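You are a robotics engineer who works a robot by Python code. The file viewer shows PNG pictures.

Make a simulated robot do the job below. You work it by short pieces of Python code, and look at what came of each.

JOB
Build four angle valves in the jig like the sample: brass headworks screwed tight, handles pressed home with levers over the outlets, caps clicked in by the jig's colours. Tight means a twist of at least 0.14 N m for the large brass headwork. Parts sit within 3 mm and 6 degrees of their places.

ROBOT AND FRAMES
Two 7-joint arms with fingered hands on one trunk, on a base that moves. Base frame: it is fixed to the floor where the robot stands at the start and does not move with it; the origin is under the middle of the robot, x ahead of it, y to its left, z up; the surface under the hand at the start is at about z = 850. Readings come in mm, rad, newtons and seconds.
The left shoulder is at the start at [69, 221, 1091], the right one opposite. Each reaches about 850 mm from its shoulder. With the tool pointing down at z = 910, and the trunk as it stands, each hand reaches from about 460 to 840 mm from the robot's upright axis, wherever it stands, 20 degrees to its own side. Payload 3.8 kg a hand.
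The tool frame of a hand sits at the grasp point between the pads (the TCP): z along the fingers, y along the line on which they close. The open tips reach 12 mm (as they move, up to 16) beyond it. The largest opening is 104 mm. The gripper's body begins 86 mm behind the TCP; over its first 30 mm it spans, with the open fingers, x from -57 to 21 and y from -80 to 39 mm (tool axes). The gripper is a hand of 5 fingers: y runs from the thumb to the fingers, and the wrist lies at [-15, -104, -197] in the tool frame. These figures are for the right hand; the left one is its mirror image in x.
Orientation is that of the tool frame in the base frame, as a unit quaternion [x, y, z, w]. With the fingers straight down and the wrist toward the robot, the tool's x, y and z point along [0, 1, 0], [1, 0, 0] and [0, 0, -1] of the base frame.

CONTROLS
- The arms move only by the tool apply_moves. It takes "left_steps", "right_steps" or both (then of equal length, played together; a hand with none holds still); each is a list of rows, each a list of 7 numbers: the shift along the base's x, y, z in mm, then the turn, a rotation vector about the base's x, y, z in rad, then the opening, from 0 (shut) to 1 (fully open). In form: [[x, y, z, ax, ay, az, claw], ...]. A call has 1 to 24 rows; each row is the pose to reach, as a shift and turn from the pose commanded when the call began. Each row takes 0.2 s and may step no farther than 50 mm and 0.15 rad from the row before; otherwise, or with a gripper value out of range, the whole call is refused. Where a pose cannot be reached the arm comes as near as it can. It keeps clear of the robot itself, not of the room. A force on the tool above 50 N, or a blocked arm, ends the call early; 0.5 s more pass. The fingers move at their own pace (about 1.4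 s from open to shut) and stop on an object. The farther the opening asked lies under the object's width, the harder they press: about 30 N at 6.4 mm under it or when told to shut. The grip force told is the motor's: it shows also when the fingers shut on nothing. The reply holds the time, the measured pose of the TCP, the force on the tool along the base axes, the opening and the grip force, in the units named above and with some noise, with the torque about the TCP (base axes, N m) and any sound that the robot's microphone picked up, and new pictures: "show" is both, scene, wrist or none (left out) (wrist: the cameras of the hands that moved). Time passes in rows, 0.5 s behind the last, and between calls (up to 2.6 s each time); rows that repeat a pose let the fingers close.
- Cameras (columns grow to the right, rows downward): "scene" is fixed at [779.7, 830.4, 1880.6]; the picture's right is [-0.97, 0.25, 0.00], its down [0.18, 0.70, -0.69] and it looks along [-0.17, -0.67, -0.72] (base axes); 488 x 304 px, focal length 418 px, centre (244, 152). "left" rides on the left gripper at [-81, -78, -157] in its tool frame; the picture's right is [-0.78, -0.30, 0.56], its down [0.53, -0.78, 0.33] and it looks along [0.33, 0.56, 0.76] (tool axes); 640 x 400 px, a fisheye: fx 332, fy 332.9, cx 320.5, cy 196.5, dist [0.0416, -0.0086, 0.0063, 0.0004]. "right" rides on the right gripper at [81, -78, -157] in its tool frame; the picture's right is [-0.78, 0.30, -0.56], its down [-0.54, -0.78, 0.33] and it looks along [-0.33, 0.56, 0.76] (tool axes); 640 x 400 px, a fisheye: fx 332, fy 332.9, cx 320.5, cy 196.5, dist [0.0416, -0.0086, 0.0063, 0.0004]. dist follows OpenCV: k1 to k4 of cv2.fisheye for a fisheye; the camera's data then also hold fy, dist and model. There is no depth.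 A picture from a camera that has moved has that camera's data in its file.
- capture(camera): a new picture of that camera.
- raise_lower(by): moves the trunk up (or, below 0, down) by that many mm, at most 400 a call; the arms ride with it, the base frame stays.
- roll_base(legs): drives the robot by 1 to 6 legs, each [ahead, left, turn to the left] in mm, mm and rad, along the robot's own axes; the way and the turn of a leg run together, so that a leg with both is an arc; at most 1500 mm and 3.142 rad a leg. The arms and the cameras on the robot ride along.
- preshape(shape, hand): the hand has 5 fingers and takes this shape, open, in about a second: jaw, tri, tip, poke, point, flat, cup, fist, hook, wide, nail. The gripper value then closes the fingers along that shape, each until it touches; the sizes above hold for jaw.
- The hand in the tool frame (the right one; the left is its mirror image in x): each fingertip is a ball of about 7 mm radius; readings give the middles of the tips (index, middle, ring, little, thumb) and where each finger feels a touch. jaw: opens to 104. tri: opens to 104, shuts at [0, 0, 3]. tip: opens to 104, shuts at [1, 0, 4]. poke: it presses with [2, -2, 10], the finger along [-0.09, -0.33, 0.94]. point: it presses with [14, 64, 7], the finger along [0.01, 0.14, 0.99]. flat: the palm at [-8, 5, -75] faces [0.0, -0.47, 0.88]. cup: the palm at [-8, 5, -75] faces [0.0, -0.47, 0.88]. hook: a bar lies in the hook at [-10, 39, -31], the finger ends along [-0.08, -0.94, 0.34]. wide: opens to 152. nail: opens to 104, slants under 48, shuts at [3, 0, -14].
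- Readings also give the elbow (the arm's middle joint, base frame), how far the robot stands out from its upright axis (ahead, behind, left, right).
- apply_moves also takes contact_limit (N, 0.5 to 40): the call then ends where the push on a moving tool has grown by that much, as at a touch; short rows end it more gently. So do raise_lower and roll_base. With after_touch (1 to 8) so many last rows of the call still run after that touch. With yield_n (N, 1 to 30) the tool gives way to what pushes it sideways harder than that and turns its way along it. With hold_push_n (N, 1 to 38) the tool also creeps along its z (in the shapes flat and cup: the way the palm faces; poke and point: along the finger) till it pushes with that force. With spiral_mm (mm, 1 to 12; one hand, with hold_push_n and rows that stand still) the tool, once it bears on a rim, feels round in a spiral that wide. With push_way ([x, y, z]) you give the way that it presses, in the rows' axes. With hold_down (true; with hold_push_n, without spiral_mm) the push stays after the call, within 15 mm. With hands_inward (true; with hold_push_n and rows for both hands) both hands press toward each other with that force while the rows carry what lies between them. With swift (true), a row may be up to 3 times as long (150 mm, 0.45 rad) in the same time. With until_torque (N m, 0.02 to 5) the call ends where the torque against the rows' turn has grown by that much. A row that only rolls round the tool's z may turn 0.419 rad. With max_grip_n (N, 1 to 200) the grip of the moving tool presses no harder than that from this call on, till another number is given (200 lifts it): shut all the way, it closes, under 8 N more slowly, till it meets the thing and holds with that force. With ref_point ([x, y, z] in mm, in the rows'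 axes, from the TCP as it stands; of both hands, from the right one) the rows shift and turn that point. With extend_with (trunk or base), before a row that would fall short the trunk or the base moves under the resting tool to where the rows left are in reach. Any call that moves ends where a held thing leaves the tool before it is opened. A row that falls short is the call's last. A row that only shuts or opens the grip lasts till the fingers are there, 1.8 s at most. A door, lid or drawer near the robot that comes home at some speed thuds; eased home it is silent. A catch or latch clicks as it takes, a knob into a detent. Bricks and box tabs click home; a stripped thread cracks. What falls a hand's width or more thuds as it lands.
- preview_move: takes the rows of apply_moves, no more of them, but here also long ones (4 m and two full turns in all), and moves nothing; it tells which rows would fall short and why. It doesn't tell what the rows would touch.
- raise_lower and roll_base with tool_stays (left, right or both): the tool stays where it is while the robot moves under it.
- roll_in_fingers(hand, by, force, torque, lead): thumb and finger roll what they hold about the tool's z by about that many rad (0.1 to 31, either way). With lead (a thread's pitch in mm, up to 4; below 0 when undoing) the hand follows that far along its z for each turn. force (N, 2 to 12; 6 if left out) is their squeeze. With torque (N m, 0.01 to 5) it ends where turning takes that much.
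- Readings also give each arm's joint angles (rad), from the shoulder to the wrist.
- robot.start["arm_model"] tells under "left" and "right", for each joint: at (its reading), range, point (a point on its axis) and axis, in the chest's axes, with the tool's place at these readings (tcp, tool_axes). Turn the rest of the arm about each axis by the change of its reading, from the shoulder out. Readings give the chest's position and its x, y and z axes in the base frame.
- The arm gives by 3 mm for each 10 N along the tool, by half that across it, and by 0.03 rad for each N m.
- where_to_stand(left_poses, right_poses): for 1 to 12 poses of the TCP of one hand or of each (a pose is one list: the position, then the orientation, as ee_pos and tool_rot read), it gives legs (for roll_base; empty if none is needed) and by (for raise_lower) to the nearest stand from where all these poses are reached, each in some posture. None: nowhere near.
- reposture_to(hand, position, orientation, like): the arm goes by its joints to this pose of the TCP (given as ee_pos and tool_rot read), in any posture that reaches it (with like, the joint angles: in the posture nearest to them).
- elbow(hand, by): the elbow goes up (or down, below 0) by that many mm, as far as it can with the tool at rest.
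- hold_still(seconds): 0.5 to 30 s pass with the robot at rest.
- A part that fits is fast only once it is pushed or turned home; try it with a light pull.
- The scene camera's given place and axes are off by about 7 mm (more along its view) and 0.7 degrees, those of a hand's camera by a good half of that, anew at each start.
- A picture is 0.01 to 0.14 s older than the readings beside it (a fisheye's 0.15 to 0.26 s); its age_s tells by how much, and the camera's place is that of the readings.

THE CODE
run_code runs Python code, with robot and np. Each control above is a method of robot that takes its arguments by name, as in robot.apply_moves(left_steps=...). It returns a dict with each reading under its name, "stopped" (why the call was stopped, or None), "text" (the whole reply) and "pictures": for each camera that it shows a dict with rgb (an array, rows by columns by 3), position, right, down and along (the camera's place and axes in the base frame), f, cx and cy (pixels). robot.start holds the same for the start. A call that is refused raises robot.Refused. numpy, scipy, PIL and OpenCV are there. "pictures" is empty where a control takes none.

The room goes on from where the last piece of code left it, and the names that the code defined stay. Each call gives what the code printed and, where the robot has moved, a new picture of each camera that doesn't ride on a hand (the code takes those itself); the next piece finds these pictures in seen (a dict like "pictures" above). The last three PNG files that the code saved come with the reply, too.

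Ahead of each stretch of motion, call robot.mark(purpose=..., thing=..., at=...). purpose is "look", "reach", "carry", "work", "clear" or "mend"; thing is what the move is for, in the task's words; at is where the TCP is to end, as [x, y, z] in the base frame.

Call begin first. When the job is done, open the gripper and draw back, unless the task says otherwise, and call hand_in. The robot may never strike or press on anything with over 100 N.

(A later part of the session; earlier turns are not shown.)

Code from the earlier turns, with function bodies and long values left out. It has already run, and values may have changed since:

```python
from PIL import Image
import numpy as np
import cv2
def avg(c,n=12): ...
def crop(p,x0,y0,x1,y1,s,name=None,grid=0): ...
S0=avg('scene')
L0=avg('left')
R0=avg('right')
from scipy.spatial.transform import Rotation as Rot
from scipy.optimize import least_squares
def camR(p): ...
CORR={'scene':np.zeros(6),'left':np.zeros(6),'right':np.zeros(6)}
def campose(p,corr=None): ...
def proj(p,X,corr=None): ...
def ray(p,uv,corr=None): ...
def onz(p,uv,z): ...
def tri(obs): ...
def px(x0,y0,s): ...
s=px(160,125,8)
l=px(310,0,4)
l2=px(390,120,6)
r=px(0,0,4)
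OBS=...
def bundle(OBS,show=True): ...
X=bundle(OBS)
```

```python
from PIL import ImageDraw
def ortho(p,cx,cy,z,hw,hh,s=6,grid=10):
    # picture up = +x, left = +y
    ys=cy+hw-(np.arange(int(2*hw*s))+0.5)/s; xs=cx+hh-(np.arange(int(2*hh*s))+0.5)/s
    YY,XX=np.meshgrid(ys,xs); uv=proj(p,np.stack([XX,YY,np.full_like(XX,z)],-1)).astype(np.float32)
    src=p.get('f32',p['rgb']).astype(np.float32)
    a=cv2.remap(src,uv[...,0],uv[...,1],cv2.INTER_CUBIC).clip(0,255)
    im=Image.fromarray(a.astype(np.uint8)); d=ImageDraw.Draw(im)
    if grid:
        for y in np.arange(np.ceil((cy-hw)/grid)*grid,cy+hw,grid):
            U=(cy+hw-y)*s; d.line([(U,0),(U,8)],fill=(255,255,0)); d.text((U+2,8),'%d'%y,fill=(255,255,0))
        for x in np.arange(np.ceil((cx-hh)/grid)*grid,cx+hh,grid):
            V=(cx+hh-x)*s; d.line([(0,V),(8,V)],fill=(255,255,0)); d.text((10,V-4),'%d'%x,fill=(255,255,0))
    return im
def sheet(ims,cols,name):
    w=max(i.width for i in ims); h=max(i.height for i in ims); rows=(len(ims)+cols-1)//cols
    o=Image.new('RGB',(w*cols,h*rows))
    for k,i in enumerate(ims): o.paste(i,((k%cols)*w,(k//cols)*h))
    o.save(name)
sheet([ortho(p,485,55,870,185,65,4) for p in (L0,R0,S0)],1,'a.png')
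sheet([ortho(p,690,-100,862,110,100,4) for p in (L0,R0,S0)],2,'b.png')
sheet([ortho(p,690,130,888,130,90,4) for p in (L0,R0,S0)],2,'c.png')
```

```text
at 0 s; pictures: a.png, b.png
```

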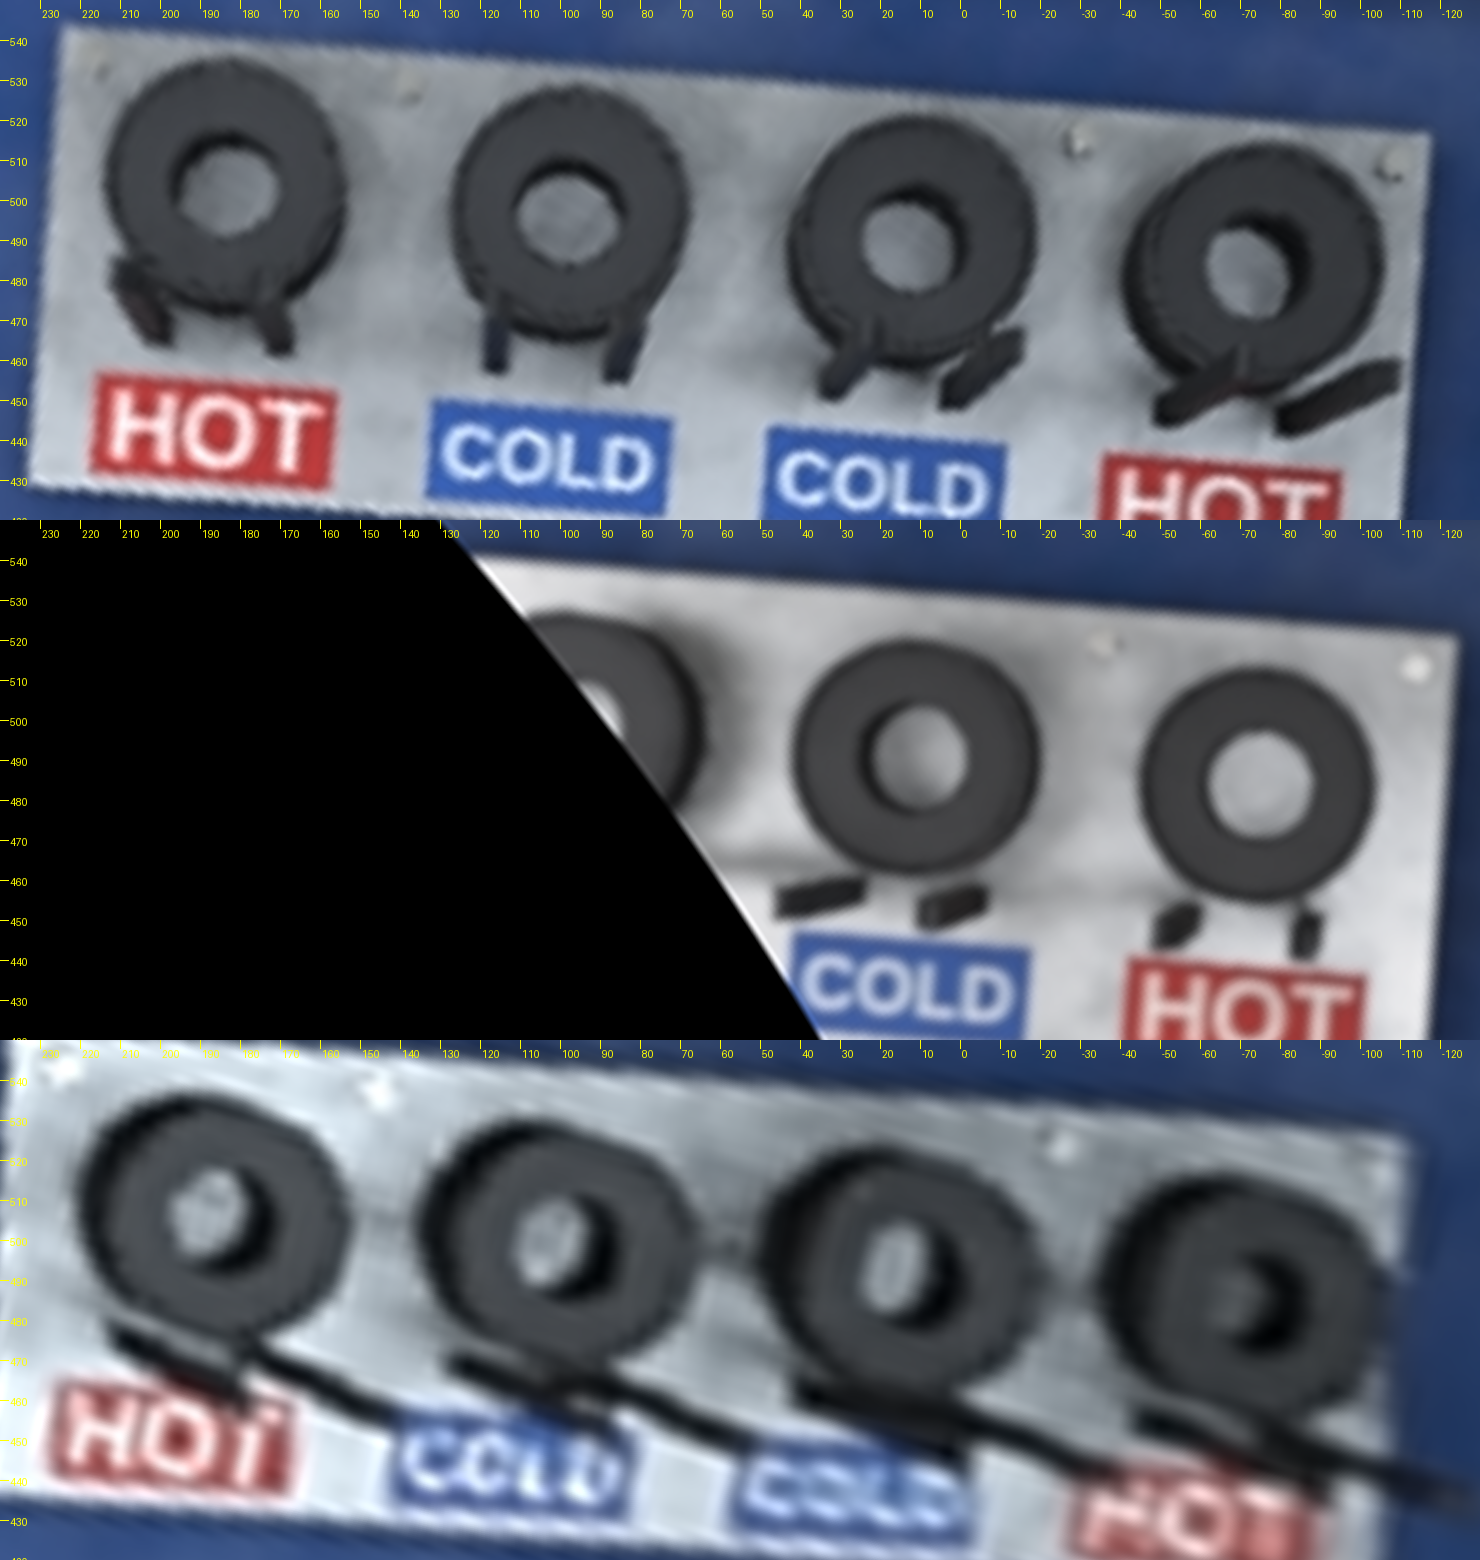

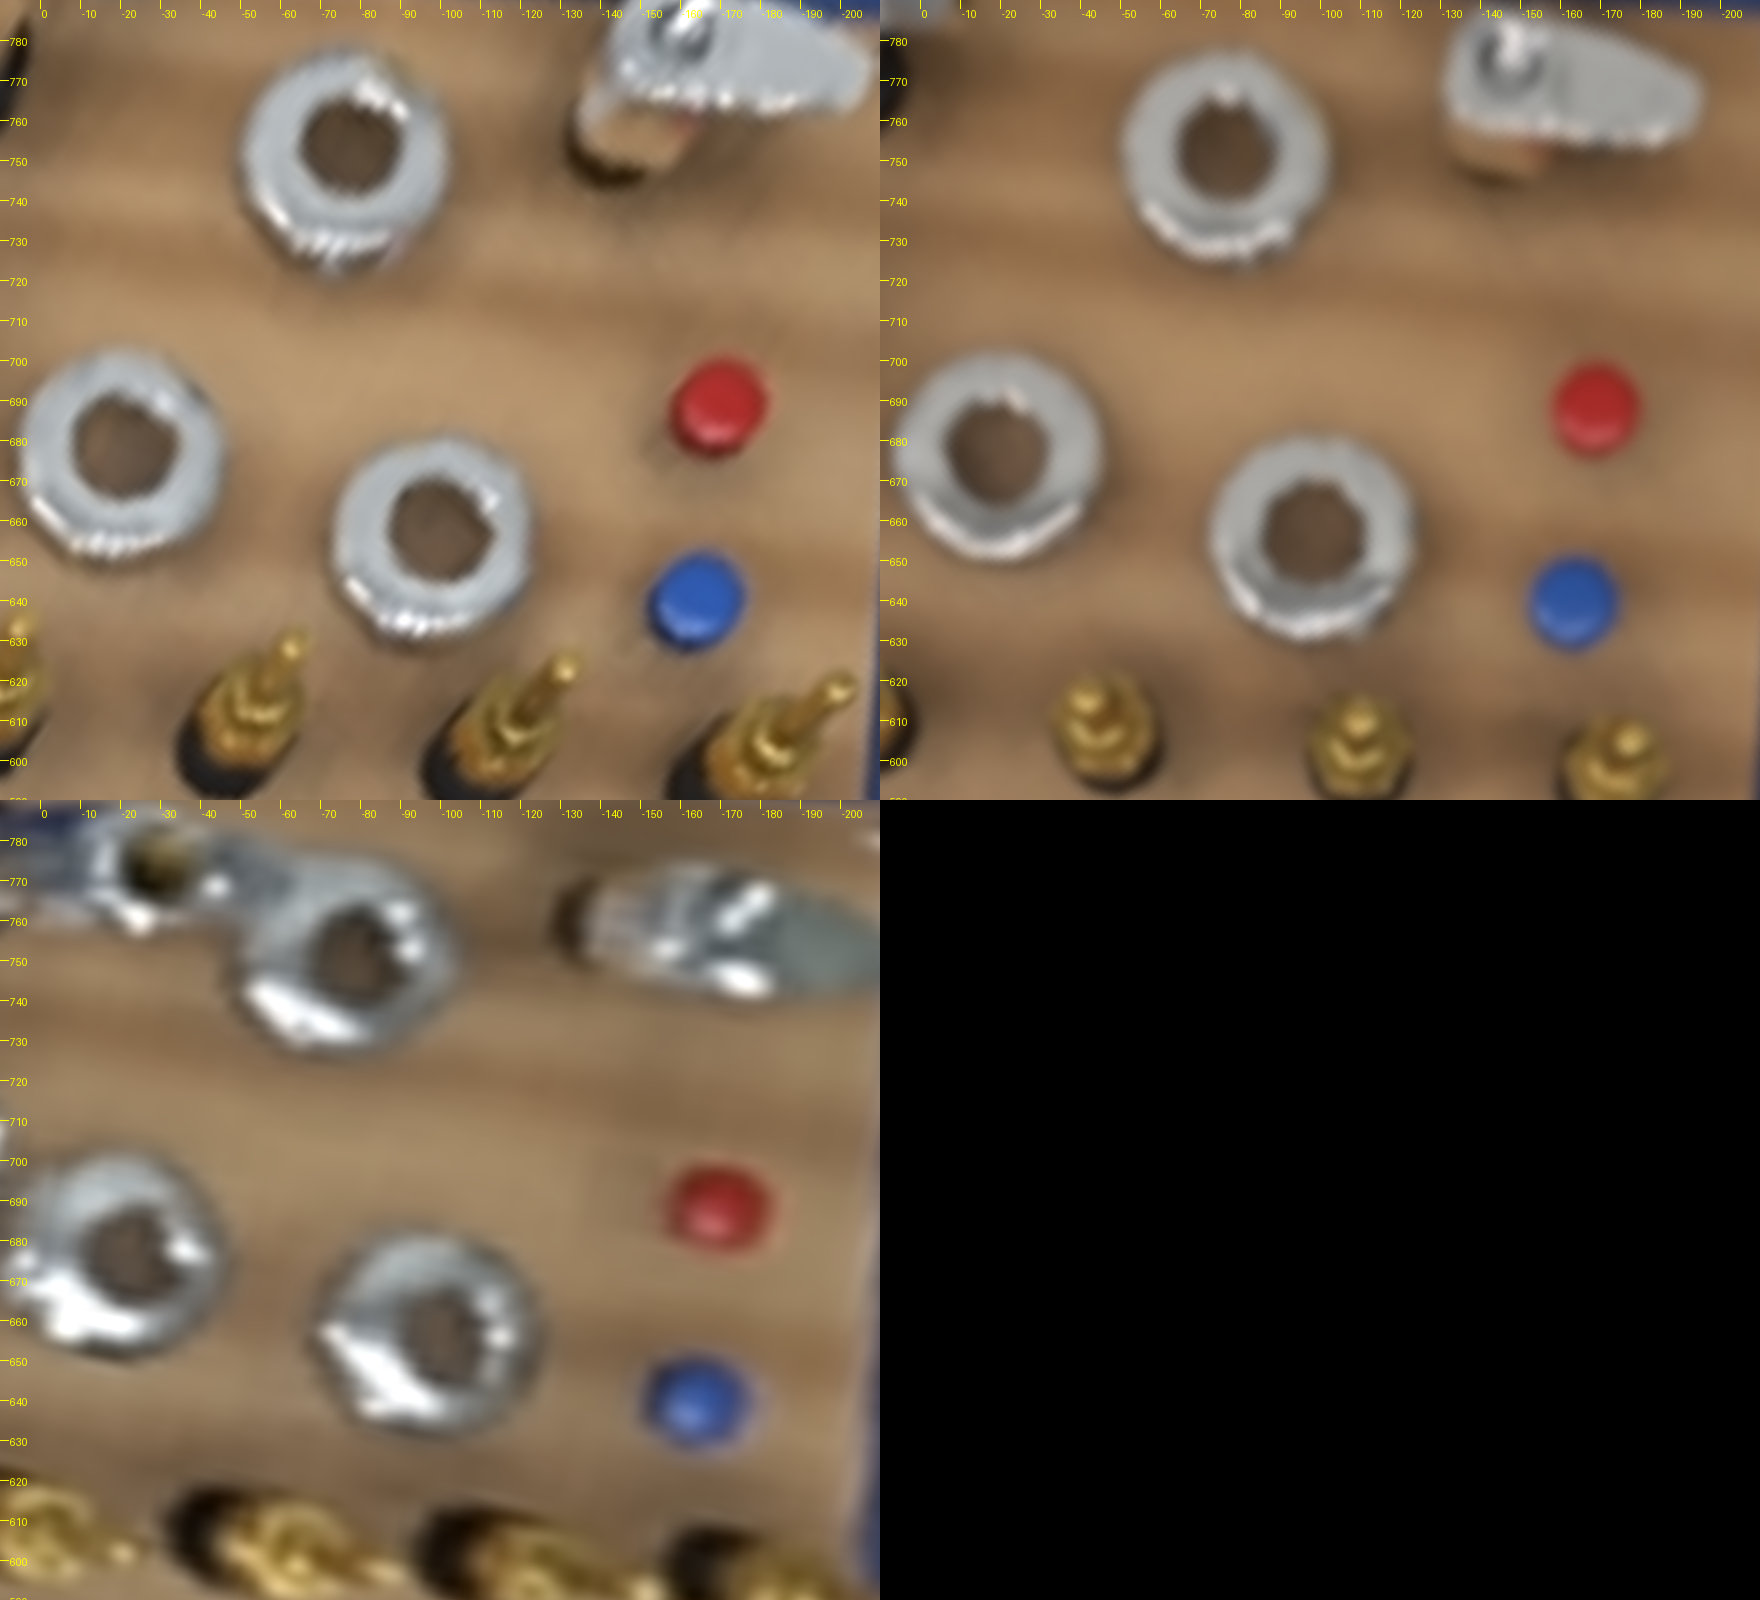

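View /workdir/runs/start0/c.png

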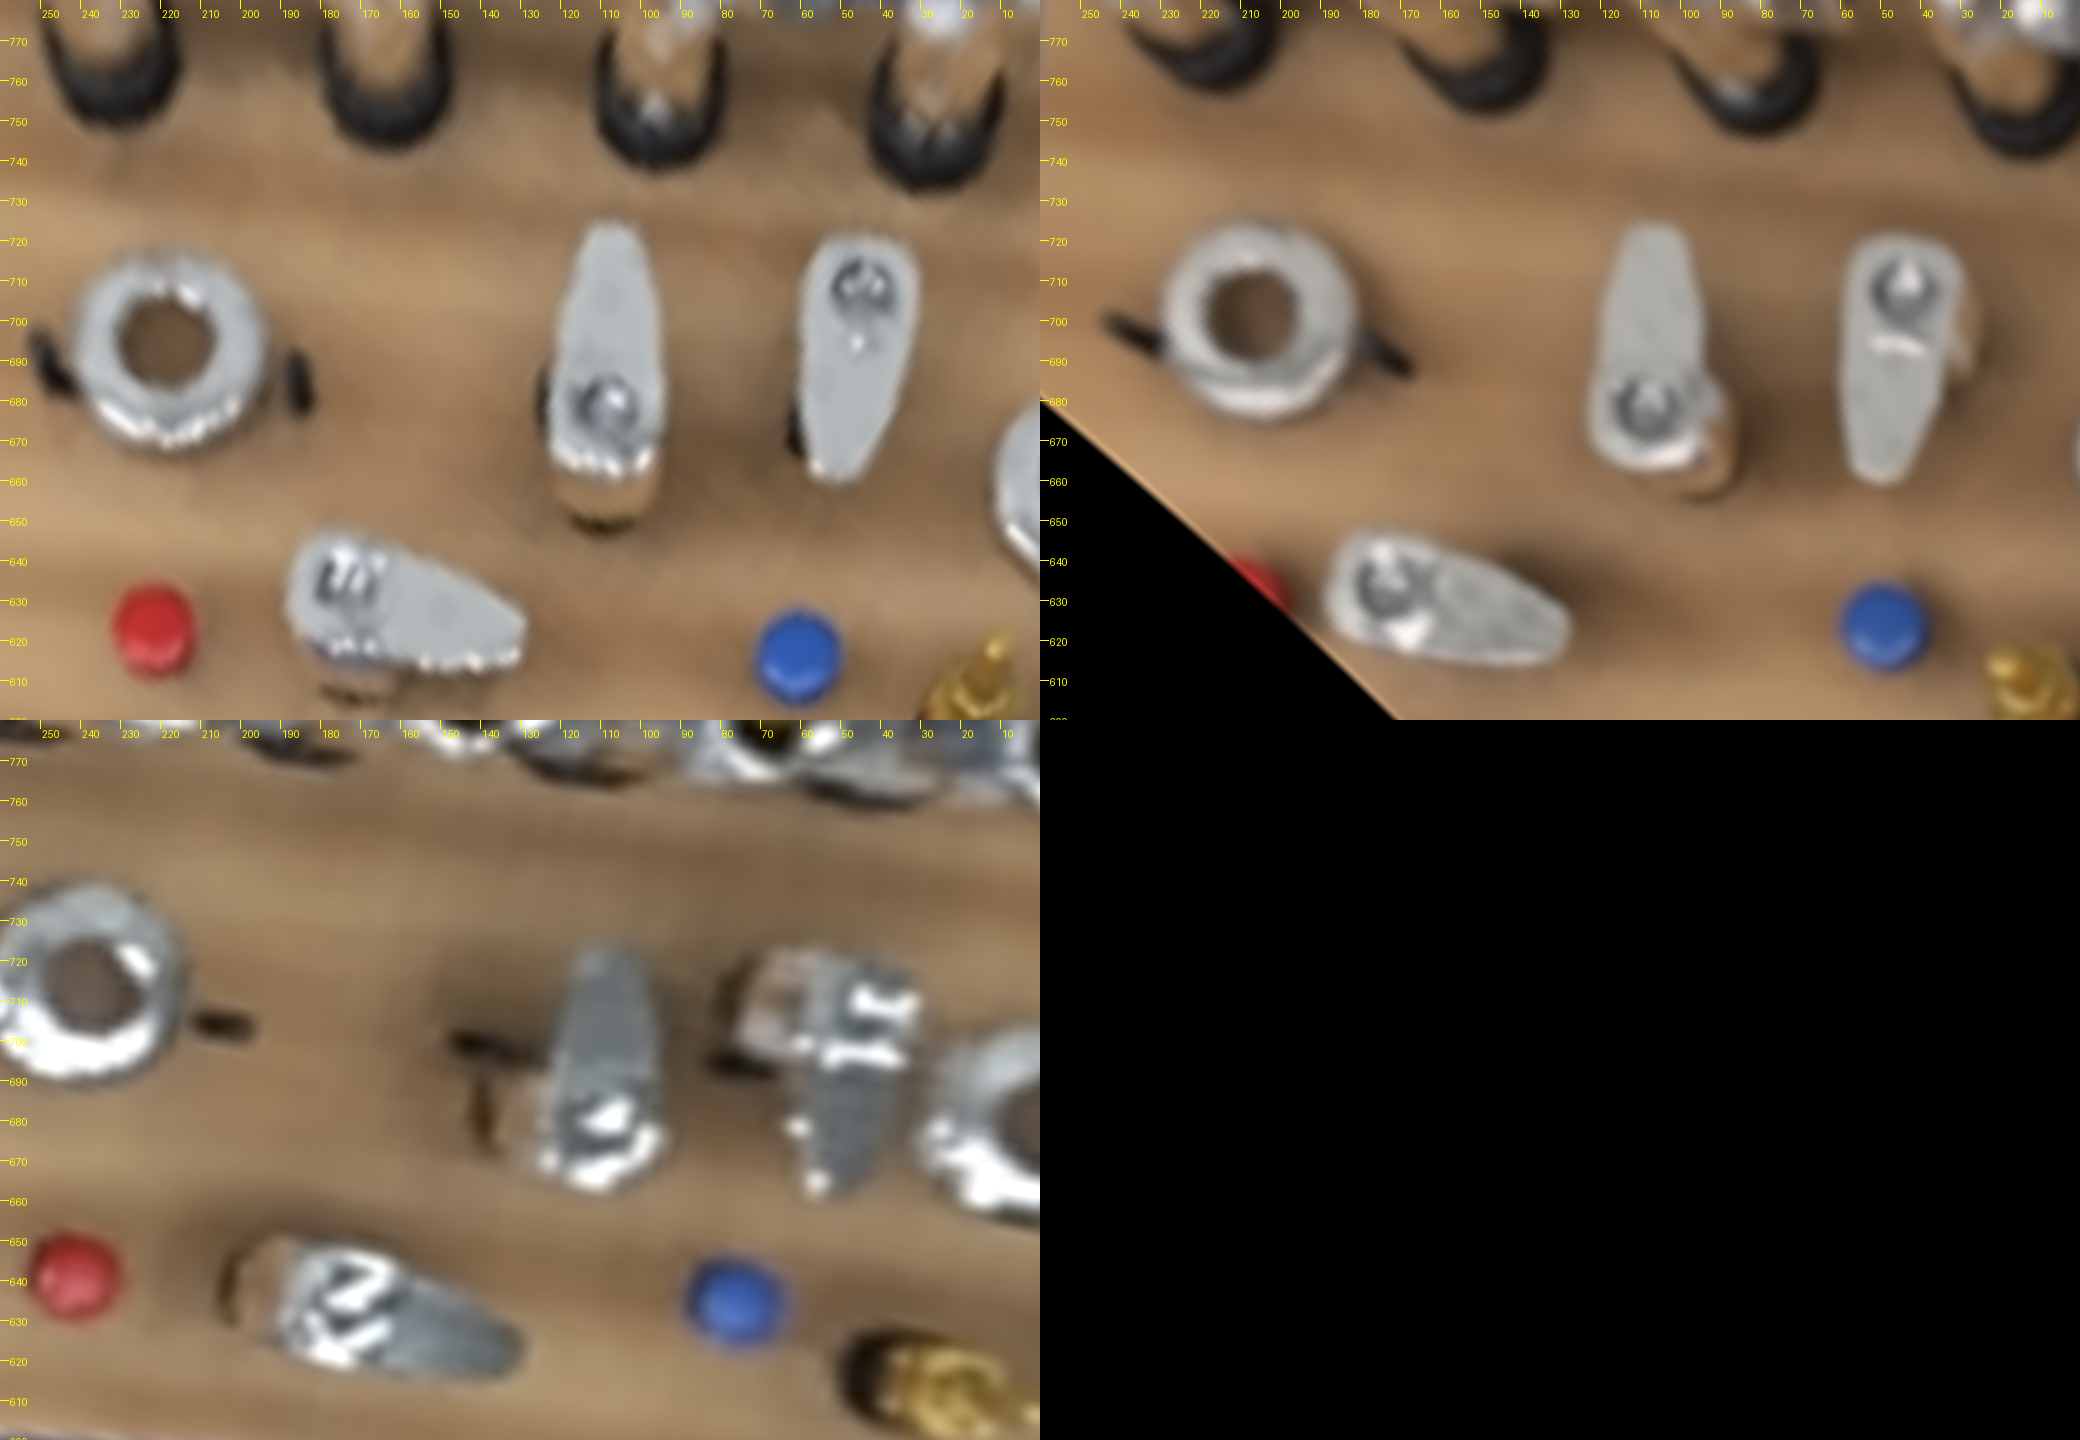

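```python
def side(p,C,hw,z0,z1,s=8,n=None,grid=10):
    # vertical plane through C facing the camera (or with normal n)
    t,R=campose(p); C=np.array([C[0],C[1],0.])
    if n is None: n=np.array([C[0]-t[0],C[1]-t[1],0.])
    n=np.array(n,float); n/=np.linalg.norm(n); e=np.array([n[1],-n[0],0])
    us=-hw+(np.arange(int(2*hw*s))+0.5)/s; zs=z1-(np.arange(int((z1-z0)*s))+0.5)/s
    U,Z=np.meshgrid(us,zs); Pp=C+U[...,None]*e+Z[...,None]*np.array([0,0,1.])
    uv=proj(p,Pp).astype(np.float32)
    a=cv2.remap(p.get('f32',p['rgb']).astype(np.float32),uv[...,0],uv[...,1],cv2.INTER_CUBIC).clip(0,255)
    im=Image.fromarray(a.astype(np.uint8)); d=ImageDraw.Draw(im)
    for u in np.arange(np.ceil(-hw/grid)*grid,hw,grid):
        Xp=(u+hw)*s; d.line([(Xp,0),(Xp,8)],fill=(255,255,0)); d.text((Xp+2,8),'%d'%u,fill=(255,255,0))
    for z in np.arange(np.ceil(z0/grid)*grid,z1,grid):
        V=(z1-z)*s; d.line([(0,V),(8,V)],fill=(255,255,0)); d.text((10,V-4),'%d'%z,fill=(255,255,0))
    return im
samp=tri([(S0,(138.0,131.0)),(R0,(281.0,97.5))]); print('sample cap',samp)
print('sample lever tip',tri([(S0,(153.5,131.5)),(R0,(264.5,119))]))
print('sample outlet',tri([(S0,(154.5,144.5)),(R0,(251,133.5))]))
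# fork post of nest1 (right one) top and foot
print('post top',tri([(S0,s(905,130)),(L0,l2(1327,262)),(R0,r(345,1367))]))
print('post top n2',tri([(S0,s(953,287)),(L0,l2(1022,447)),(R0,r(113,1196))]))
print('post foot n2',tri([(L0,l2(1000,538)),(R0,r(146,1204))]))
sheet([side(S0,samp,70,830,1000,5,n=(-0.08,-1,0)),side(R0,samp,70,830,1000,5),side(L0,X['bore1'],60,820,990,5,n=(1,-0.08,0)),side(R0,X['bore1'],60,820,990,5,n=(1,-0.08,0))],2,'a.png')
sheet([side(L0,X['hw1'],30,830,930,6),side(L0,X['hw2'],30,830,930,6),side(S0,X['hw1'],30,830,930,6),side(S0,X['hw4'],30,830,930,6),side(L0,X['hd1'],30,830,930,6),side(S0,X['hd1'],30,830,930,6),side(S0,X['hd2'],30,830,930,6),side(S0,X['hd3'],30,830,930,6)],4,'b.png')
```

```text
sample cap [ 865.59 -145.86  993.52]
sample lever tip [ 819.63 -143.41  982.55]
sample outlet [ 825.12 -141.95  928.84]
post top [447.91 -88.83 910.97]
post top n2 [454.68  -2.83 910.31]
post foot n2 [453.8   -0.37 853.26]
at 0 s; pictures: a.png, b.png
```

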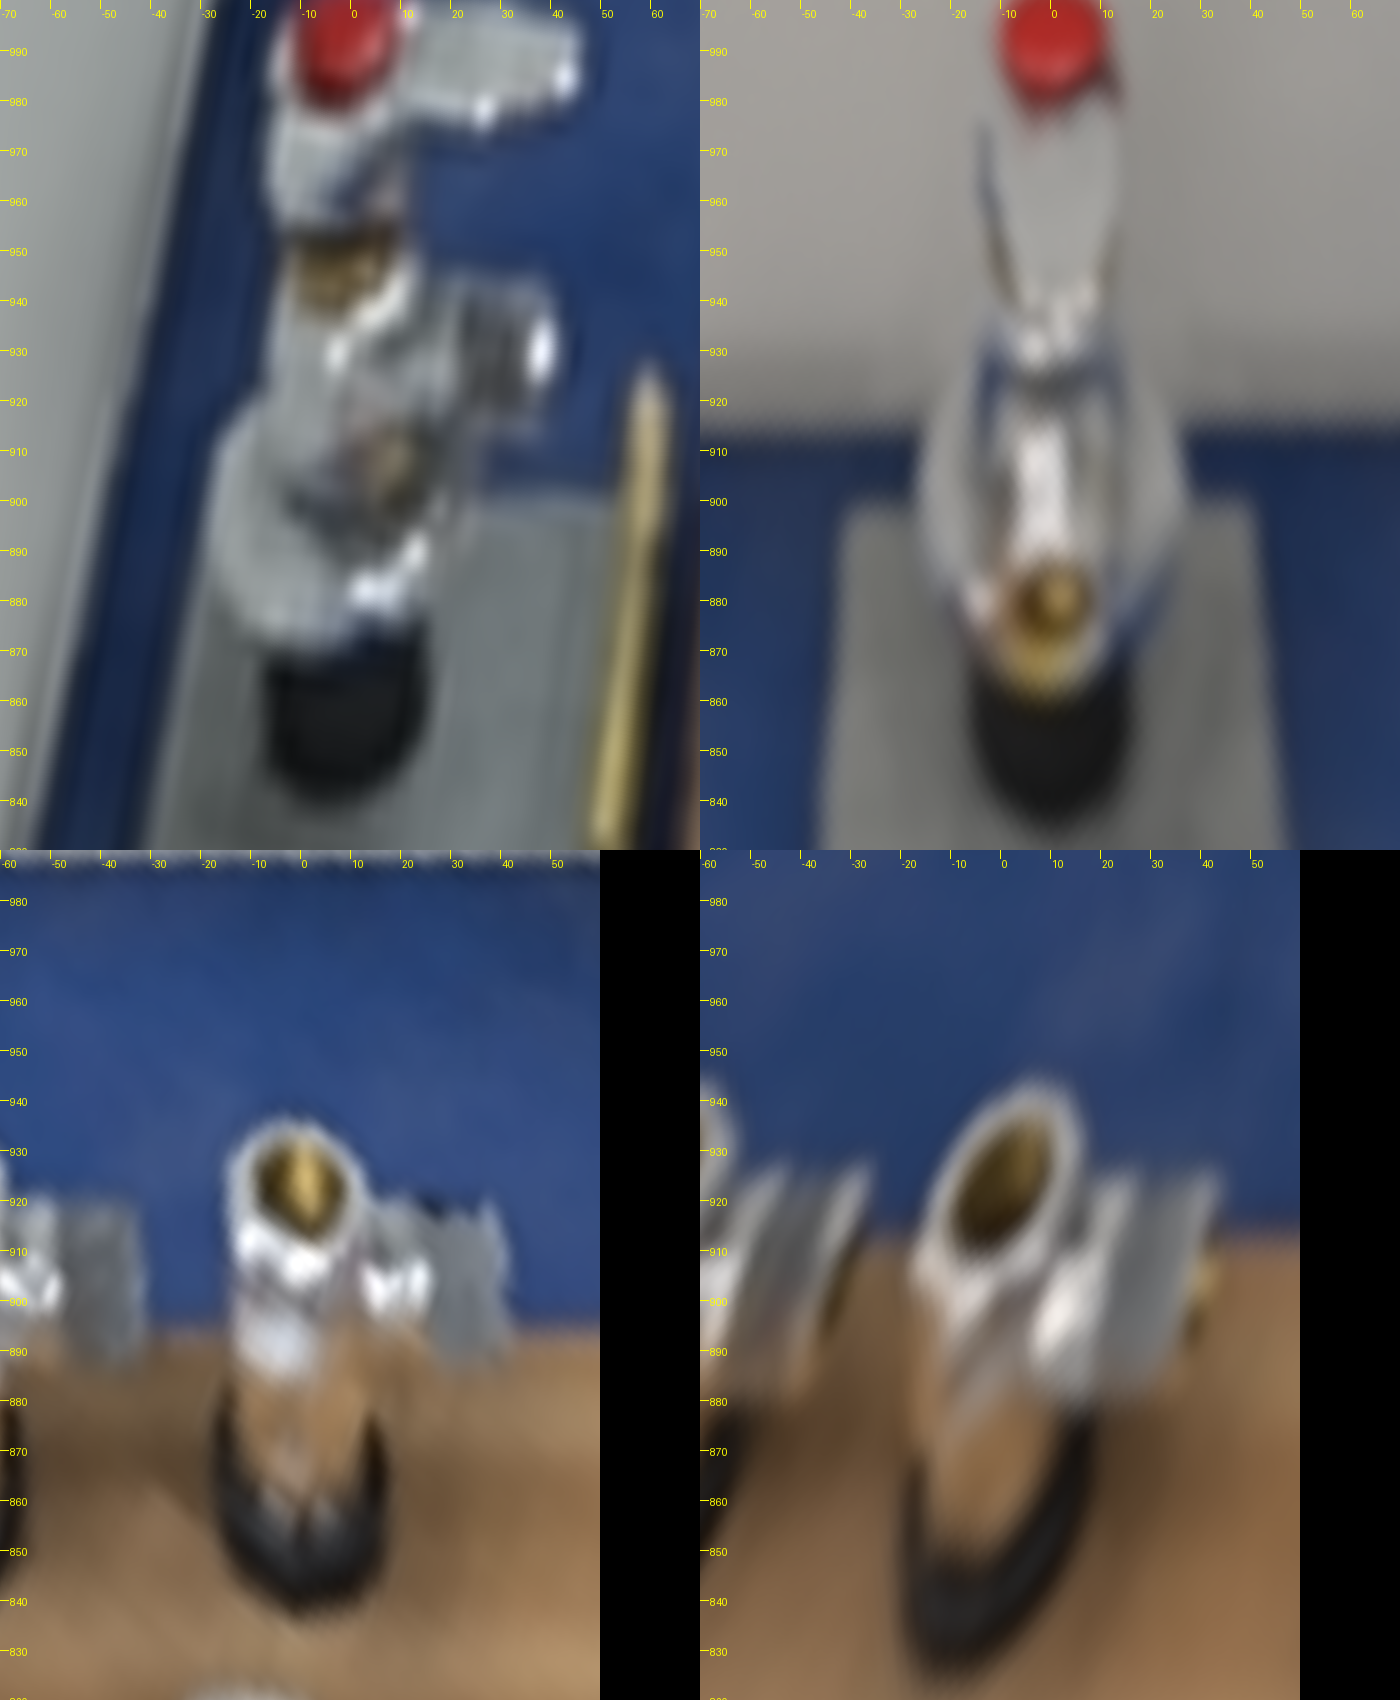

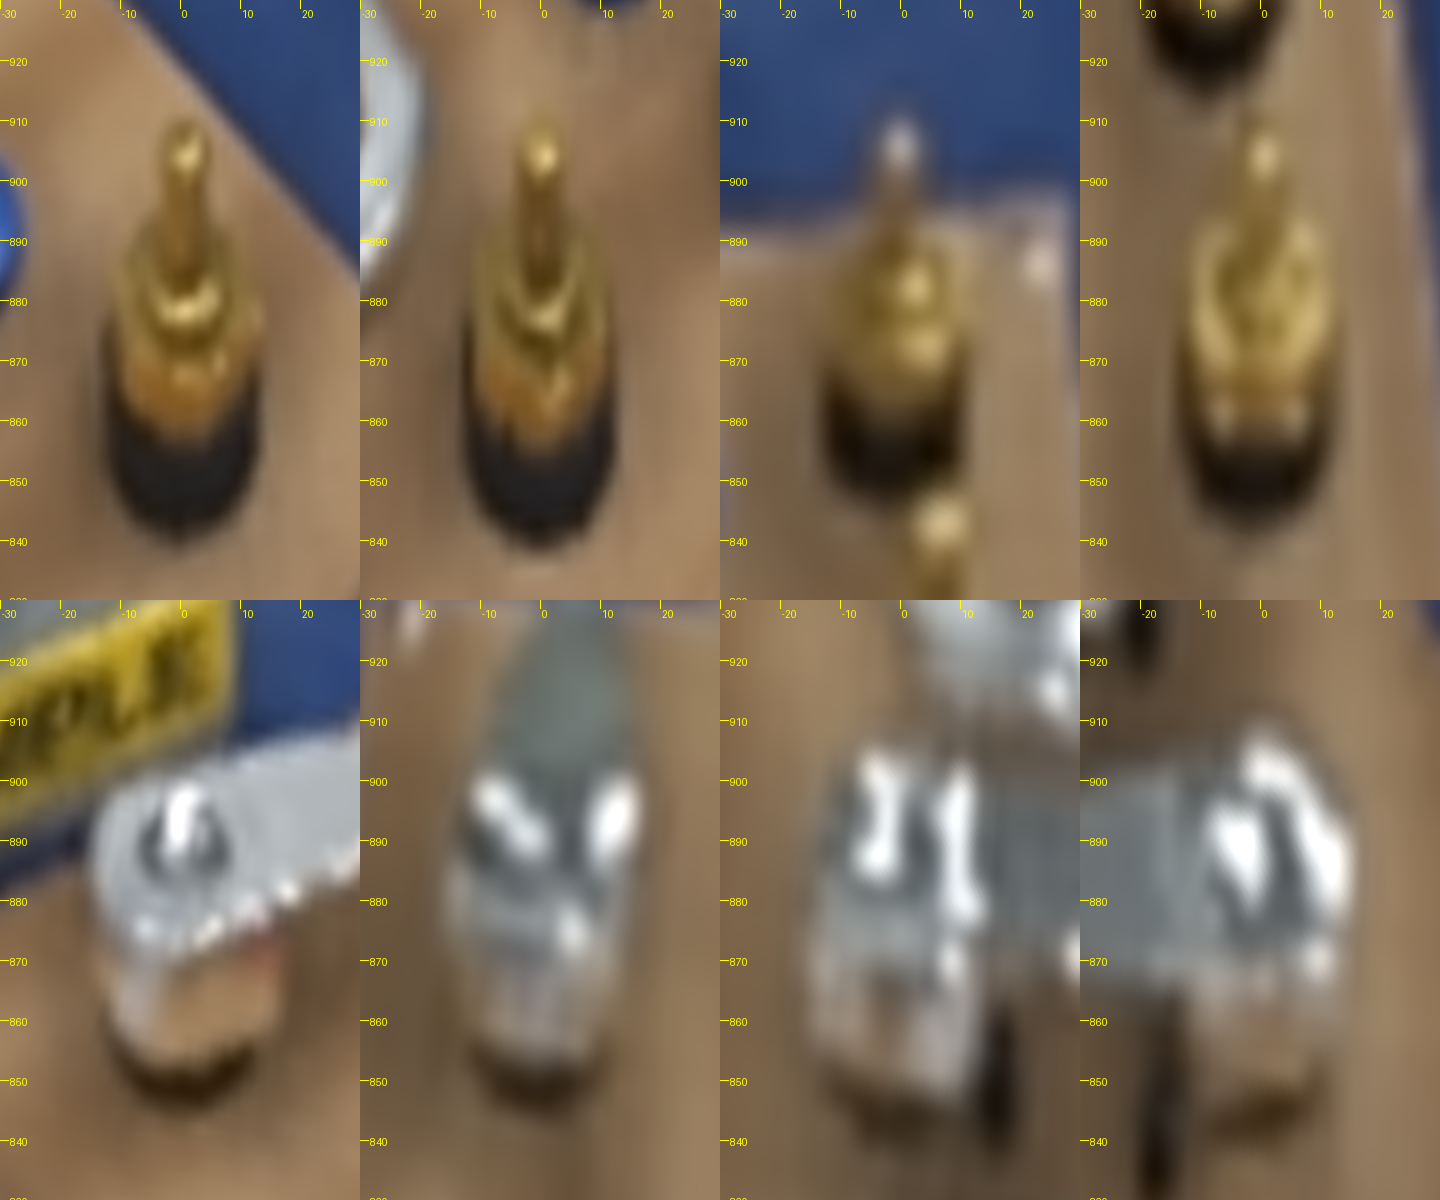

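```python
R_DOWN=Rot.from_matrix(np.array([[0,1,0],[1,0,0],[0,0,-1.]]).T)
def Ryaw(deg): return Rot.from_rotvec([0,0,np.radians(deg)])*R_DOWN
ST=dict(robot.start)
def prev(hand,pos,yaw):
    p0=np.array(ST[hand+'_ee_pos']); r0=Rot.from_quat(ST[hand+'_tool_rot'])
    y0=np.degrees((r0*R_DOWN.inv()).as_rotvec()[2])
    rows=[]
    for k in range(1,9):
        a=k/8; rows.append(list((np.array(pos)-p0)*a)+[0,0,np.radians(yaw-y0)*a,1])
    return robot.preview_move(**{hand+'_steps':rows})
o=prev('left',[490,11,900],-95); print(o)
for hand,ys in (('left',[90,60,30,0,-45,-95,-120,-150,-185]),('right',[-95,-60,-30,0,45,85,120,150,175])):
    for pos in ([484,-75,900],[504,183,900],[677,108,880],[773,21,910],[640,-165,870]):
        print(hand,pos)
        for y in ys:
            print('   ',y,prev(hand,pos,y)['text'][:170].replace('\n',' | '))
```

```text
-132.0, 900.0], [436.0, -129.0
    -60 every row is in reach | right fingertips at the last pose, as now bent (base frame): [[518.0, -123.0, 897.0], [504.0, -132.0, 896.0], [489.0, -141.0, 900.0], [475.0, -146.0
    -30 every row is in reach | right fingertips at the last pose, as now bent (base frame): [[537.0, -99.0, 897.0], [530.0, -114.0, 896.0], [521.0, -129.0, 900.0], [512.0, -141.0,
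    0 every row is in reach | right fingertips at the last pose, as now bent (base frame): [[542.0, -69.0, 897.0], [543.0, -86.0, 896.0], [543.0, -103.0, 900.0], [541.0, -118.0, 
    45 every row is in reach | right fingertips at the last pose, as now bent (base frame): [[521.0, -30.0, 897.0], [534.0, -41.0, 896.0], [546.0, -53.0, 900.0], [555.0, -65.0, 91
    85 right hand would fall short: row 5, 6, 7, 8 (row 5: joint 7 at its end (1 is at the shoulder); short by 24.0 mm and 0.105 rad; another posture of the arm reaches the last
    120 right hand would fall short: row 3, 4, 5, 6, 7, 8 (row 3: joint 7 at its end (1 is at the shoulder); short by 6.0 mm and 0.035 rad; another posture of the arm reaches the
    150 right hand would fall short: row 3, 4, 5, 6, 7, 8 (row 3: joint 7 at its end (1 is at the shoulder); short by 34.0 mm and 0.279 rad; another posture of the arm reaches th
    175 right hand would fall short: row 2, 3, 4, 5, 6, 7, 8 (row 2: joint 7 at its end (1 is at the shoulder); short by 9.0 mm and 0.087 rad; another posture of the arm reaches 
right [504, 183, 900]
    -95 right hand would fall short: row 6, 7, 8 (row 6: the arm would meet the other arm; short by 28.0 mm and 0.087 rad; no clear posture reaches the last pose from here; it do
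    -60 right hand would fall short: row 8 (row 8: joint 2, 6 at its end (1 is at the shoulder); short by 36.0 mm and 0.087 rad; no clear posture reaches the last pose from here;
    -30 every row is in reach | right fingertips at the last pose, as now bent (base frame): [[557.0, 159.0, 897.0], [550.0, 144.0, 896.0], [541.0, 129.0, 900.0], [532.0, 117.0, 91
    0 every row is in reach | right fingertips at the last pose, as now bent (base frame): [[562.0, 189.0, 897.0], [563.0, 172.0, 896.0], [563.0, 155.0, 900.0], [561.0, 140.0, 91
    45 every row is in reach | right fingertips at the last pose, as now bent (base frame): [[541.0, 228.0, 897.0], [554.0, 217.0, 896.0], [566.0, 205.0, 900.0], [575.0, 193.0, 91
    85 right hand would fall short: row 7, 8 (row 7: joint 7 at its end (1 is at the shoulder); short by 60.0 mm and 0.192 rad; another posture of the arm reaches the last pose;
    120 right hand would fall short: row 4, 5, 6, 7, 8 (row 4: joint 7 at its end (1 is at the shoulder); short by 24.0 mm and 0.105 rad; another posture of the arm reaches the l
    150 right hand would fall short: row 3, 4, 5, 6, 7, 8 (row 3: joint 7 at its end (1 is at the shoulder); short by 23.0 mm and 0.122 rad; the last pose is in reach with the tr
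    175 right hand would fall short: row 3, 4, 5, 6, 7, 8 (row 3: joint 7 at its end (1 is at the shoulder); short by 52.0 mm and 0.349 rad; no clear posture reaches the last pos
right [677, 108, 880]
    -95 right hand would fall short: row 6, 7, 8 (row 6: joint 2 at its end (1 is at the shoulder); short by 18.0 mm and 0.07 rad; no clear posture reaches the last pose from her
    -60 right hand would fall short: row 7, 8 (row 7: joint 2 at its end (1 is at the shoulder); short by 16.0 mm and 0.035 rad; no clear posture reaches the last pose from here;
    -30 right hand would fall short: row 8 (row 8: joint 2 at its end (1 is at the shoulder); short by 10.0 mm and 0.017 rad; the last pose is in reach with the trunk moved by -5
    0 every row is in reach | right fingertips at the last pose, as now bent (base frame): [[735.0, 114.0, 877.0], [736.0, 97.0, 876.0], [736.0, 80.0, 880.0], [734.0, 65.0, 899.0
    45 right hand would fall short: row 8 (row 8: joint 7 at its end (1 is at the shoulder); short by 27.0 mm and 0.052 rad; another posture of the arm reaches the last pose; wi
    85 right hand would fall short: row 5, 6, 7, 8 (row 5: joint 7 at its end (1 is at the shoulder); short by 54.0 mm and 0.175 rad; the last pose is in reach with the trunk mo
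    120 right hand would fall short: row 3, 4, 5, 6, 7, 8 (row 3: joint 7 at its end (1 is at the shoulder); short by 18.0 mm and 0.087 rad; no clear posture reaches the last pos
    150 right hand would fall short: row 3, 4, 5, 6, 7, 8 (row 3: joint 7 at its end (1 is at the shoulder); short by 51.0 mm and 0.314 rad; no clear posture reaches the last pos
    175 right hand would fall short: row 2, 3, 4, 5, 6, 7, 8 (row 2: joint 7 at its end (1 is at the shoulder); short by 15.0 mm and 0.105 rad; no clear posture reaches the last 
right [773, 21, 910]
    -95 right hand would fall short: row 6, 7, 8 (row 6: the arm is stretched; short by 51.0 mm and 0.209 rad; no clear posture reaches the last pose from here; it does with the 
    -60 right hand would fall short: row 6, 7, 8 (row 6: the arm is stretched; short by 5.0 mm and 0.017 rad; no clear posture reaches the last pose from here; it does with the b
    -30 right hand would fall short: row 7, 8 (row 7: the arm is stretched; short by 11.0 mm and 0.017 rad; no clear posture reaches the last pose from here; it does with the bas
    0 right hand would fall short: row 8 (row 8: the arm is stretched; short by 29.0 mm and 0.0 rad; the last pose is in reach with the trunk moved by -100.0 mm; with extend_wi
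    45 right hand would fall short: row 6, 7, 8 (row 6: joint 7 at its end (1 is at the shoulder); short by 29.0 mm and 0.052 rad; no clear posture reaches the last pose from he
    85 right hand would fall short: row 4, 5, 6, 7, 8 (row 4: joint 7 at its end (1 is at the shoulder); short by 43.0 mm and 0.157 rad; no clear posture reaches the last pose f
    120 right hand would fall short: row 3, 4, 5, 6, 7, 8 (row 3: joint 7 at its end (1 is at the shoulder); short by 40.0 mm and 0.209 rad; no clear posture reaches the last pos
    150 right hand would fall short: row 2, 3, 4, 5, 6, 7, 8 (row 2: joint 7 at its end (1 is at the shoulder); short by 11.0 mm and 0.07 rad; no clear posture reaches the last p
    175 right hand would fall short: row 2, 3, 4, 5, 6, 7, 8 (row 2: joint 7 at its end (1 is at the shoulder); short by 25.0 mm and 0.175 rad; no clear posture reaches the last 
right [640, -165, 870]
    -95 every row is in reach | right fingertips at the last pose, as now bent (base frame): [[641.0, -224.0, 867.0], [624.0, -223.0, 866.0], [607.0, -222.0, 870.0], [592.0, -219.0
    -60 every row is in reach | right fingertips at the last pose, as now bent (base frame): [[674.0, -213.0, 867.0], [660.0, -222.0, 866.0], [645.0, -231.0, 870.0], [631.0, -236.0
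    -30 every row is in reach | right fingertips at the last pose, as now bent (base frame): [[693.0, -189.0, 867.0], [686.0, -204.0, 866.0], [677.0, -219.0, 870.0], [668.0, -231.0
    0 every row is in reach | right fingertips at the last pose, as now bent (base frame): [[698.0, -159.0, 867.0], [699.0, -176.0, 866.0], [699.0, -193.0, 870.0], [697.0, -208.0
    45 right hand would fall short: row 7, 8 (row 7: joint 7 at its end (1 is at the shoulder); short by 42.0 mm and 0.105 rad; another posture of the arm reaches the last pose;
    85 right hand would fall short: row 4, 5, 6, 7, 8 (row 4: joint 7 at its end (1 is at the shoulder); short by 31.0 mm and 0.157 rad; another posture of the arm reaches the l
    120 right hand would fall short: row 3, 4, 5, 6, 7, 8 (row 3: joint 7 at its end (1 is at the shoulder); short by 31.0 mm and 0.209 rad; the last pose is in reach with the tr
    150 right hand would fall short: row 2, 3, 4, 5, 6, 7, 8 (row 2: joint 7 at its end (1 is at the shoulder); short by 8.0 mm and 0.07 rad; no clear posture reaches the last po
    175 right hand would fall short: row 2, 3, 4, 5, 6, 7, 8 (row 2: joint 7 at its end (1 is at the shoulder); short by 20.0 mm and 0.175 rad; no clear posture reaches the last
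at 0 s; pictures: scene
```

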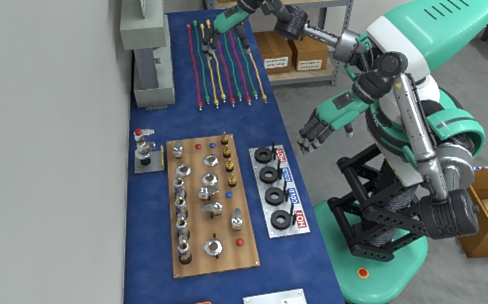

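```python
AM=robot.start['arm_model']
def fk_chest(hand,q):
    m=AM[hand]; R=np.eye(3); t=np.zeros(3); pts=[]; axs=[]
    for i in range(7):
        a=np.array(m['axis'][i]); a/=np.linalg.norm(a); p=np.array(m['point'][i])
        pts.append(R@p+t); axs.append(R@a)
        Ri=Rot.from_rotvec(a*(q[i]-m['at'][i])).as_matrix()
        t=t+R@(p-Ri@p); R=R@Ri
    return R@np.array(m['tcp'])+t, R@np.array(m['tool_axes']).T, np.array(pts), np.array(axs)
def chest(st): return np.array(st['chest position']), np.array(st['chest axes']).T
def fk(hand,q,ch):
    p,R,pts,axs=fk_chest(hand,q); return ch[1]@p+ch[0], ch[1]@R, pts@ch[1].T+ch[0], axs@ch[1].T
def ik(hand,pos,Rt,q0,ch,it=60,marg=0.03):
    rg=np.array(AM[hand]['range']); q=np.array(q0,float); mid=rg.mean(1); half=(rg[:,1]-rg[:,0])/2
    for k in range(it):
        p,R,pts,axs=fk(hand,q,ch)
        e=np.concatenate([(pos-p)/300,Rot.from_matrix(Rt@R.T).as_rotvec()])
        J=np.concatenate([np.cross(axs,p-pts).T/300,axs.T])
        u=(q-mid)/half; w=1/(1+8*np.abs(u)**8)
        Jp=(J*w).T@np.linalg.inv((J*w)@J.T+1e-4*np.eye(6))
        g=-u**7/half*0.3
        dq=Jp@e+(np.eye(7)-Jp@J)@(g*w)*(k<it-8)
        n=np.abs(dq).max(); 
        if n>0.25: dq*=0.25/n
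        q=np.clip(q+dq,rg[:,0]+marg,rg[:,1]-marg)
    p,R,pts,axs=fk(hand,q,ch)
    return q,np.linalg.norm(pos-p),np.linalg.norm(Rot.from_matrix(Rt@R.T).as_rotvec())
CH=chest(ST)
for h in ('left','right'): print(fk(h,ST[h+'_joint angles'],CH)[0],ST[h+'_ee_pos'])
places={'n1':[484,-75,900],'n4':[504,183,900],'n1hi':[484,-75,990],'n4hi':[504,183,990],'hd3':[677,108,880],'b1':[773,21,910],'b4':[792,237,910],'hd1':[758,-145,880],'hw1':[595,-172,880],'r2':[750,-76,865]}
def yawrange(hand,pos,ch,q0):
    q,ep,er=ik(hand,np.array(pos,float),Ryaw(0).as_matrix(),q0,ch)
    out=[]
    for sg in (-1,1):
        qq=q.copy(); last=None
        for y in range(0,200,10):
            qq,ep,er=ik(hand,np.array(pos,float),Ryaw(sg*y).as_matrix(),qq,ch,it=25)
            if ep<1 and er<0.01: last=sg*y
            elif last is not None: break
        out.append(last)
    return out
for dz in (0,-100):
    ch=(CH[0]+[0,0,dz],CH[1])
    for h in ('left','right'):
        print(dz,h,{n:yawrange(h,p,ch,ST[h+'_joint angles']) for n,p in places.items()})
```

```text
[ 422.56  207.92 1202.06] [422.5, 208.3, 1202.2]
[ 564.38 -191.23 1198.21] [564.1, -191.0, 1197.4]
0 left {'n1': [-180, 100], 'n4': [-190, 130], 'n1hi': [-170, 90], 'n4hi': [-170, 130], 'hd3': [-90, 80], 'b1': [None, None], 'b4': [0, 20], 'hd1': [None, None], 'hw1': [-90, 20], 'r2': [None, None]}
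0 right {'n1': [-190, 50], 'n4': [-30, 60], 'n1hi': [-190, 50], 'n4hi': [-30, 60], 'hd3': [-20, 30], 'b1': [None, None], 'b4': [None, None], 'hd1': [-40, 10], 'hw1': [-130, 30], 'r2': [-30, 20]}
-100 left {'n1': [-160, 90], 'n4': [-160, 130], 'n1hi': [-150, 70], 'n4hi': [-140, 120], 'hd3': [-80, 80], 'b1': [None, None], 'b4': [None, None], 'hd1': [None, None], 'hw1': [-90, 20], 'r2': [None, None]}
-100 right {'n1': [-190, 50], 'n4': [-30, 60], 'n1hi': [-110, 50], 'n4hi': [-20, 60], 'hd3': [-10, 30], 'b1': [None, None], 'b4': [None, None], 'hd1': [-40, 10], 'hw1': [-120, 30], 'r2': [-30, 20]}
at 0 s; pictures: none, as the robot has not moved
```

```python
def pose7(pos,yaw): return list(map(float,pos))+list(Ryaw(yaw).as_quat())
def short(t): return t.split('| left fingertips')[0].split('\n')[0][:420]
for pos,y in (([773,21,910],-5),([773,21,960],-5),([792,237,910],-5),([706,44,880],-96),([677,108,880],-90),([677,108,880],90),([484,-75,910],-95),([484,-75,990],-95),([504,183,990],-95),([750,-76,865],-45)):
    print(pos,y,short(prev('left',pos,y)['text']))
LP=[pose7([773,21,910],-5),pose7([773,21,960],-5),pose7([792,237,910],-5),pose7([706,44,880],-96),pose7([677,108,880],90),pose7([484,-75,910],-95),pose7([504,183,990],-95),pose7([504,183,880],-95),pose7([491,11,990],-95)]
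print(robot.where_to_stand(left_poses=LP))
print(robot.where_to_stand(left_poses=LP+[pose7([758,-145,880],-8),pose7([750,-76,865],-45),pose7([687,-168,865],-30)]))
print(robot.where_to_stand(left_poses=LP,right_poses=[pose7([758,-145,880],-8),pose7([750,-76,865],0),pose7([484,-75,950],-95),pose7([504,183,930],0)]))
```

```text
[773, 21, 910] -5 left hand would fall short: row 8 (row 8: the arm is stretched; short by 3.0 mm and 0.0 rad; the last pose is in reach with the trunk moved by -50.0 mm; with extend_with the robot looks for a place from which the rows are in reach)
[773, 21, 960] -5 left hand would fall short: row 8 (row 8: the arm is stretched; short by 8.0 mm and 0.0 rad; the last pose is in reach with the trunk moved by -50.0 mm; with extend_with the robot looks for a place from which the rows are in reach)
[792, 237, 910] -5 every row is in reach
[706, 44, 880] -96 left hand would fall short: row 8 (row 8: the arm is stretched; short by 42.0 mm and 0.157 rad; the last pose is in reach with the trunk moved by -150.0 mm; with extend_with the robot looks for a place from which the rows are in reach)
[677, 108, 880] -90 every row is in reach
[677, 108, 880] 90 left hand would fall short: row 8 (row 8: the arm is stretched; short by 8.0 mm and 0.035 rad; the last pose is in reach with the trunk moved by -50.0 mm; with extend_with the robot looks for a place from which the rows are in reach)
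[484, -75, 910] -95 every row is in reach
[484, -75, 990] -95 every row is in reach
[504, 183, 990] -95 every row is in reach
[750, -76, 865] -45 left hand would fall short: row 8 (row 8: the arm is stretched; short by 37.0 mm and 0.052 rad; the last pose is in reach with the trunk moved by -100.0 mm; with extend_with the robot looks for a place from which the rows are in reach)
{'stopped': None, 'text': 'legs: [[150.0, 0.0, 0.0]]\nby: -100.0', 'legs': [[150.0, 0.0, 0.0]], 'by': -100.0, 'pictures': {}}
{'stopped': None, 'text': 'legs: [[150.0, 0.0, 0.0], [0.0, 0.0, -0.262]]\nby: 0.0', 'legs': [[150.0, 0.0, 0.0], [0.0, 0.0, -0.262]], 'by': 0.0, 'pictures': {}}
{'stopped': None, 'text': 'legs: [[150.0, 0.0, 0.0]]\nby: 0.0', 'legs': [[150.0, 0.0, 0.0]], 'by': 0.0, 'pictures': {}}
at 0 s; pictures: scene
```

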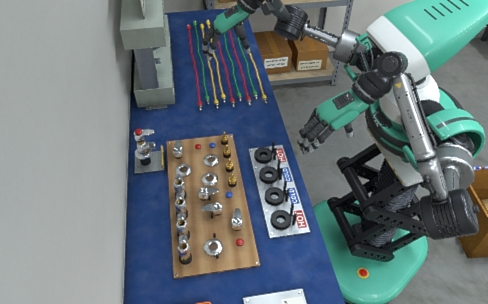

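```python
print('table edge',onz(S0,(283.5,125),850),onz(S0,(311,207),850),onz(S0,(344,302),850),onz(L0,(375,346),850),onz(L0,(636,222),850))
print('wall edge',onz(S0,(129,130),850),onz(S0,(124.5,290),850))
crop(S0,300,130,488,304,6,'a.png',10); crop(L0,440,270,640,400,6,'b.png',10)
places={'n1':[484,-75,900],'n4':[504,183,900],'n1hi':[484,-75,990],'n4hi':[504,183,990],'hd2':[706,44,880],'hd3':[677,108,880],'b1':[773,21,910],'b4':[792,237,910],'hd1':[758,-145,880],'hw1':[595,-172,880],'r2':[750,-76,865]}
for dx in (70,110):
    ch=(CH[0]+[dx,0,0],CH[1])
    for h in ('left','right'):
        print(dx,h,{n:yawrange(h,p,ch,ST[h+'_joint angles']) for n,p in places.items()})
```

```text
table edge [ 366.75 -214.42  850.  ] [396.83 152.95 850.  ] [418.41 451.68 850.  ] [407.2  347.96 850.  ] [369.03 -92.69 850.  ]
wall edge [ 910.74 -318.27  850.  ] [956.35 286.97 850.  ]
70 left {'n1': [-190, 100], 'n4': [-190, 110], 'n1hi': [-190, 110], 'n4hi': [-190, 120], 'hd2': [-110, 90], 'hd3': [-130, 120], 'b1': [-70, 50], 'b4': [-50, 70], 'hd1': [-40, None], 'hw1': [-120, 30], 'r2': [-70, 30]}
70 right {'n1': [-190, 60], 'n4': [-30, 70], 'n1hi': [-190, 60], 'n4hi': [-30, 70], 'hd2': [-60, 40], 'hd3': [-40, 50], 'b1': [-40, 30], 'b4': [None, None], 'hd1': [-80, 20], 'hw1': [-190, 40], 'r2': [-70, 30]}
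110 left {'n1': [-190, 90], 'n4': [-190, 110], 'n1hi': [-190, 100], 'n4hi': [-190, 120], 'hd2': [-130, 110], 'hd3': [-160, 130], 'b1': [-90, 70], 'b4': [-80, 100], 'hd1': [-70, 10], 'hw1': [-140, 40], 'r2': [-90, 40]}
110 right {'n1': [-190, 60], 'n4': [-30, 80], 'n1hi': [-190, 60], 'n4hi': [-30, 80], 'hd2': [-70, 50], 'hd3': [-60, 50], 'b1': [-60, 40], 'b4': [None, None], 'hd1': [-100, 30], 'hw1': [-190, 40], 'r2': [-90, 30]}
at 0 s; pictures: a.png, b.png
```

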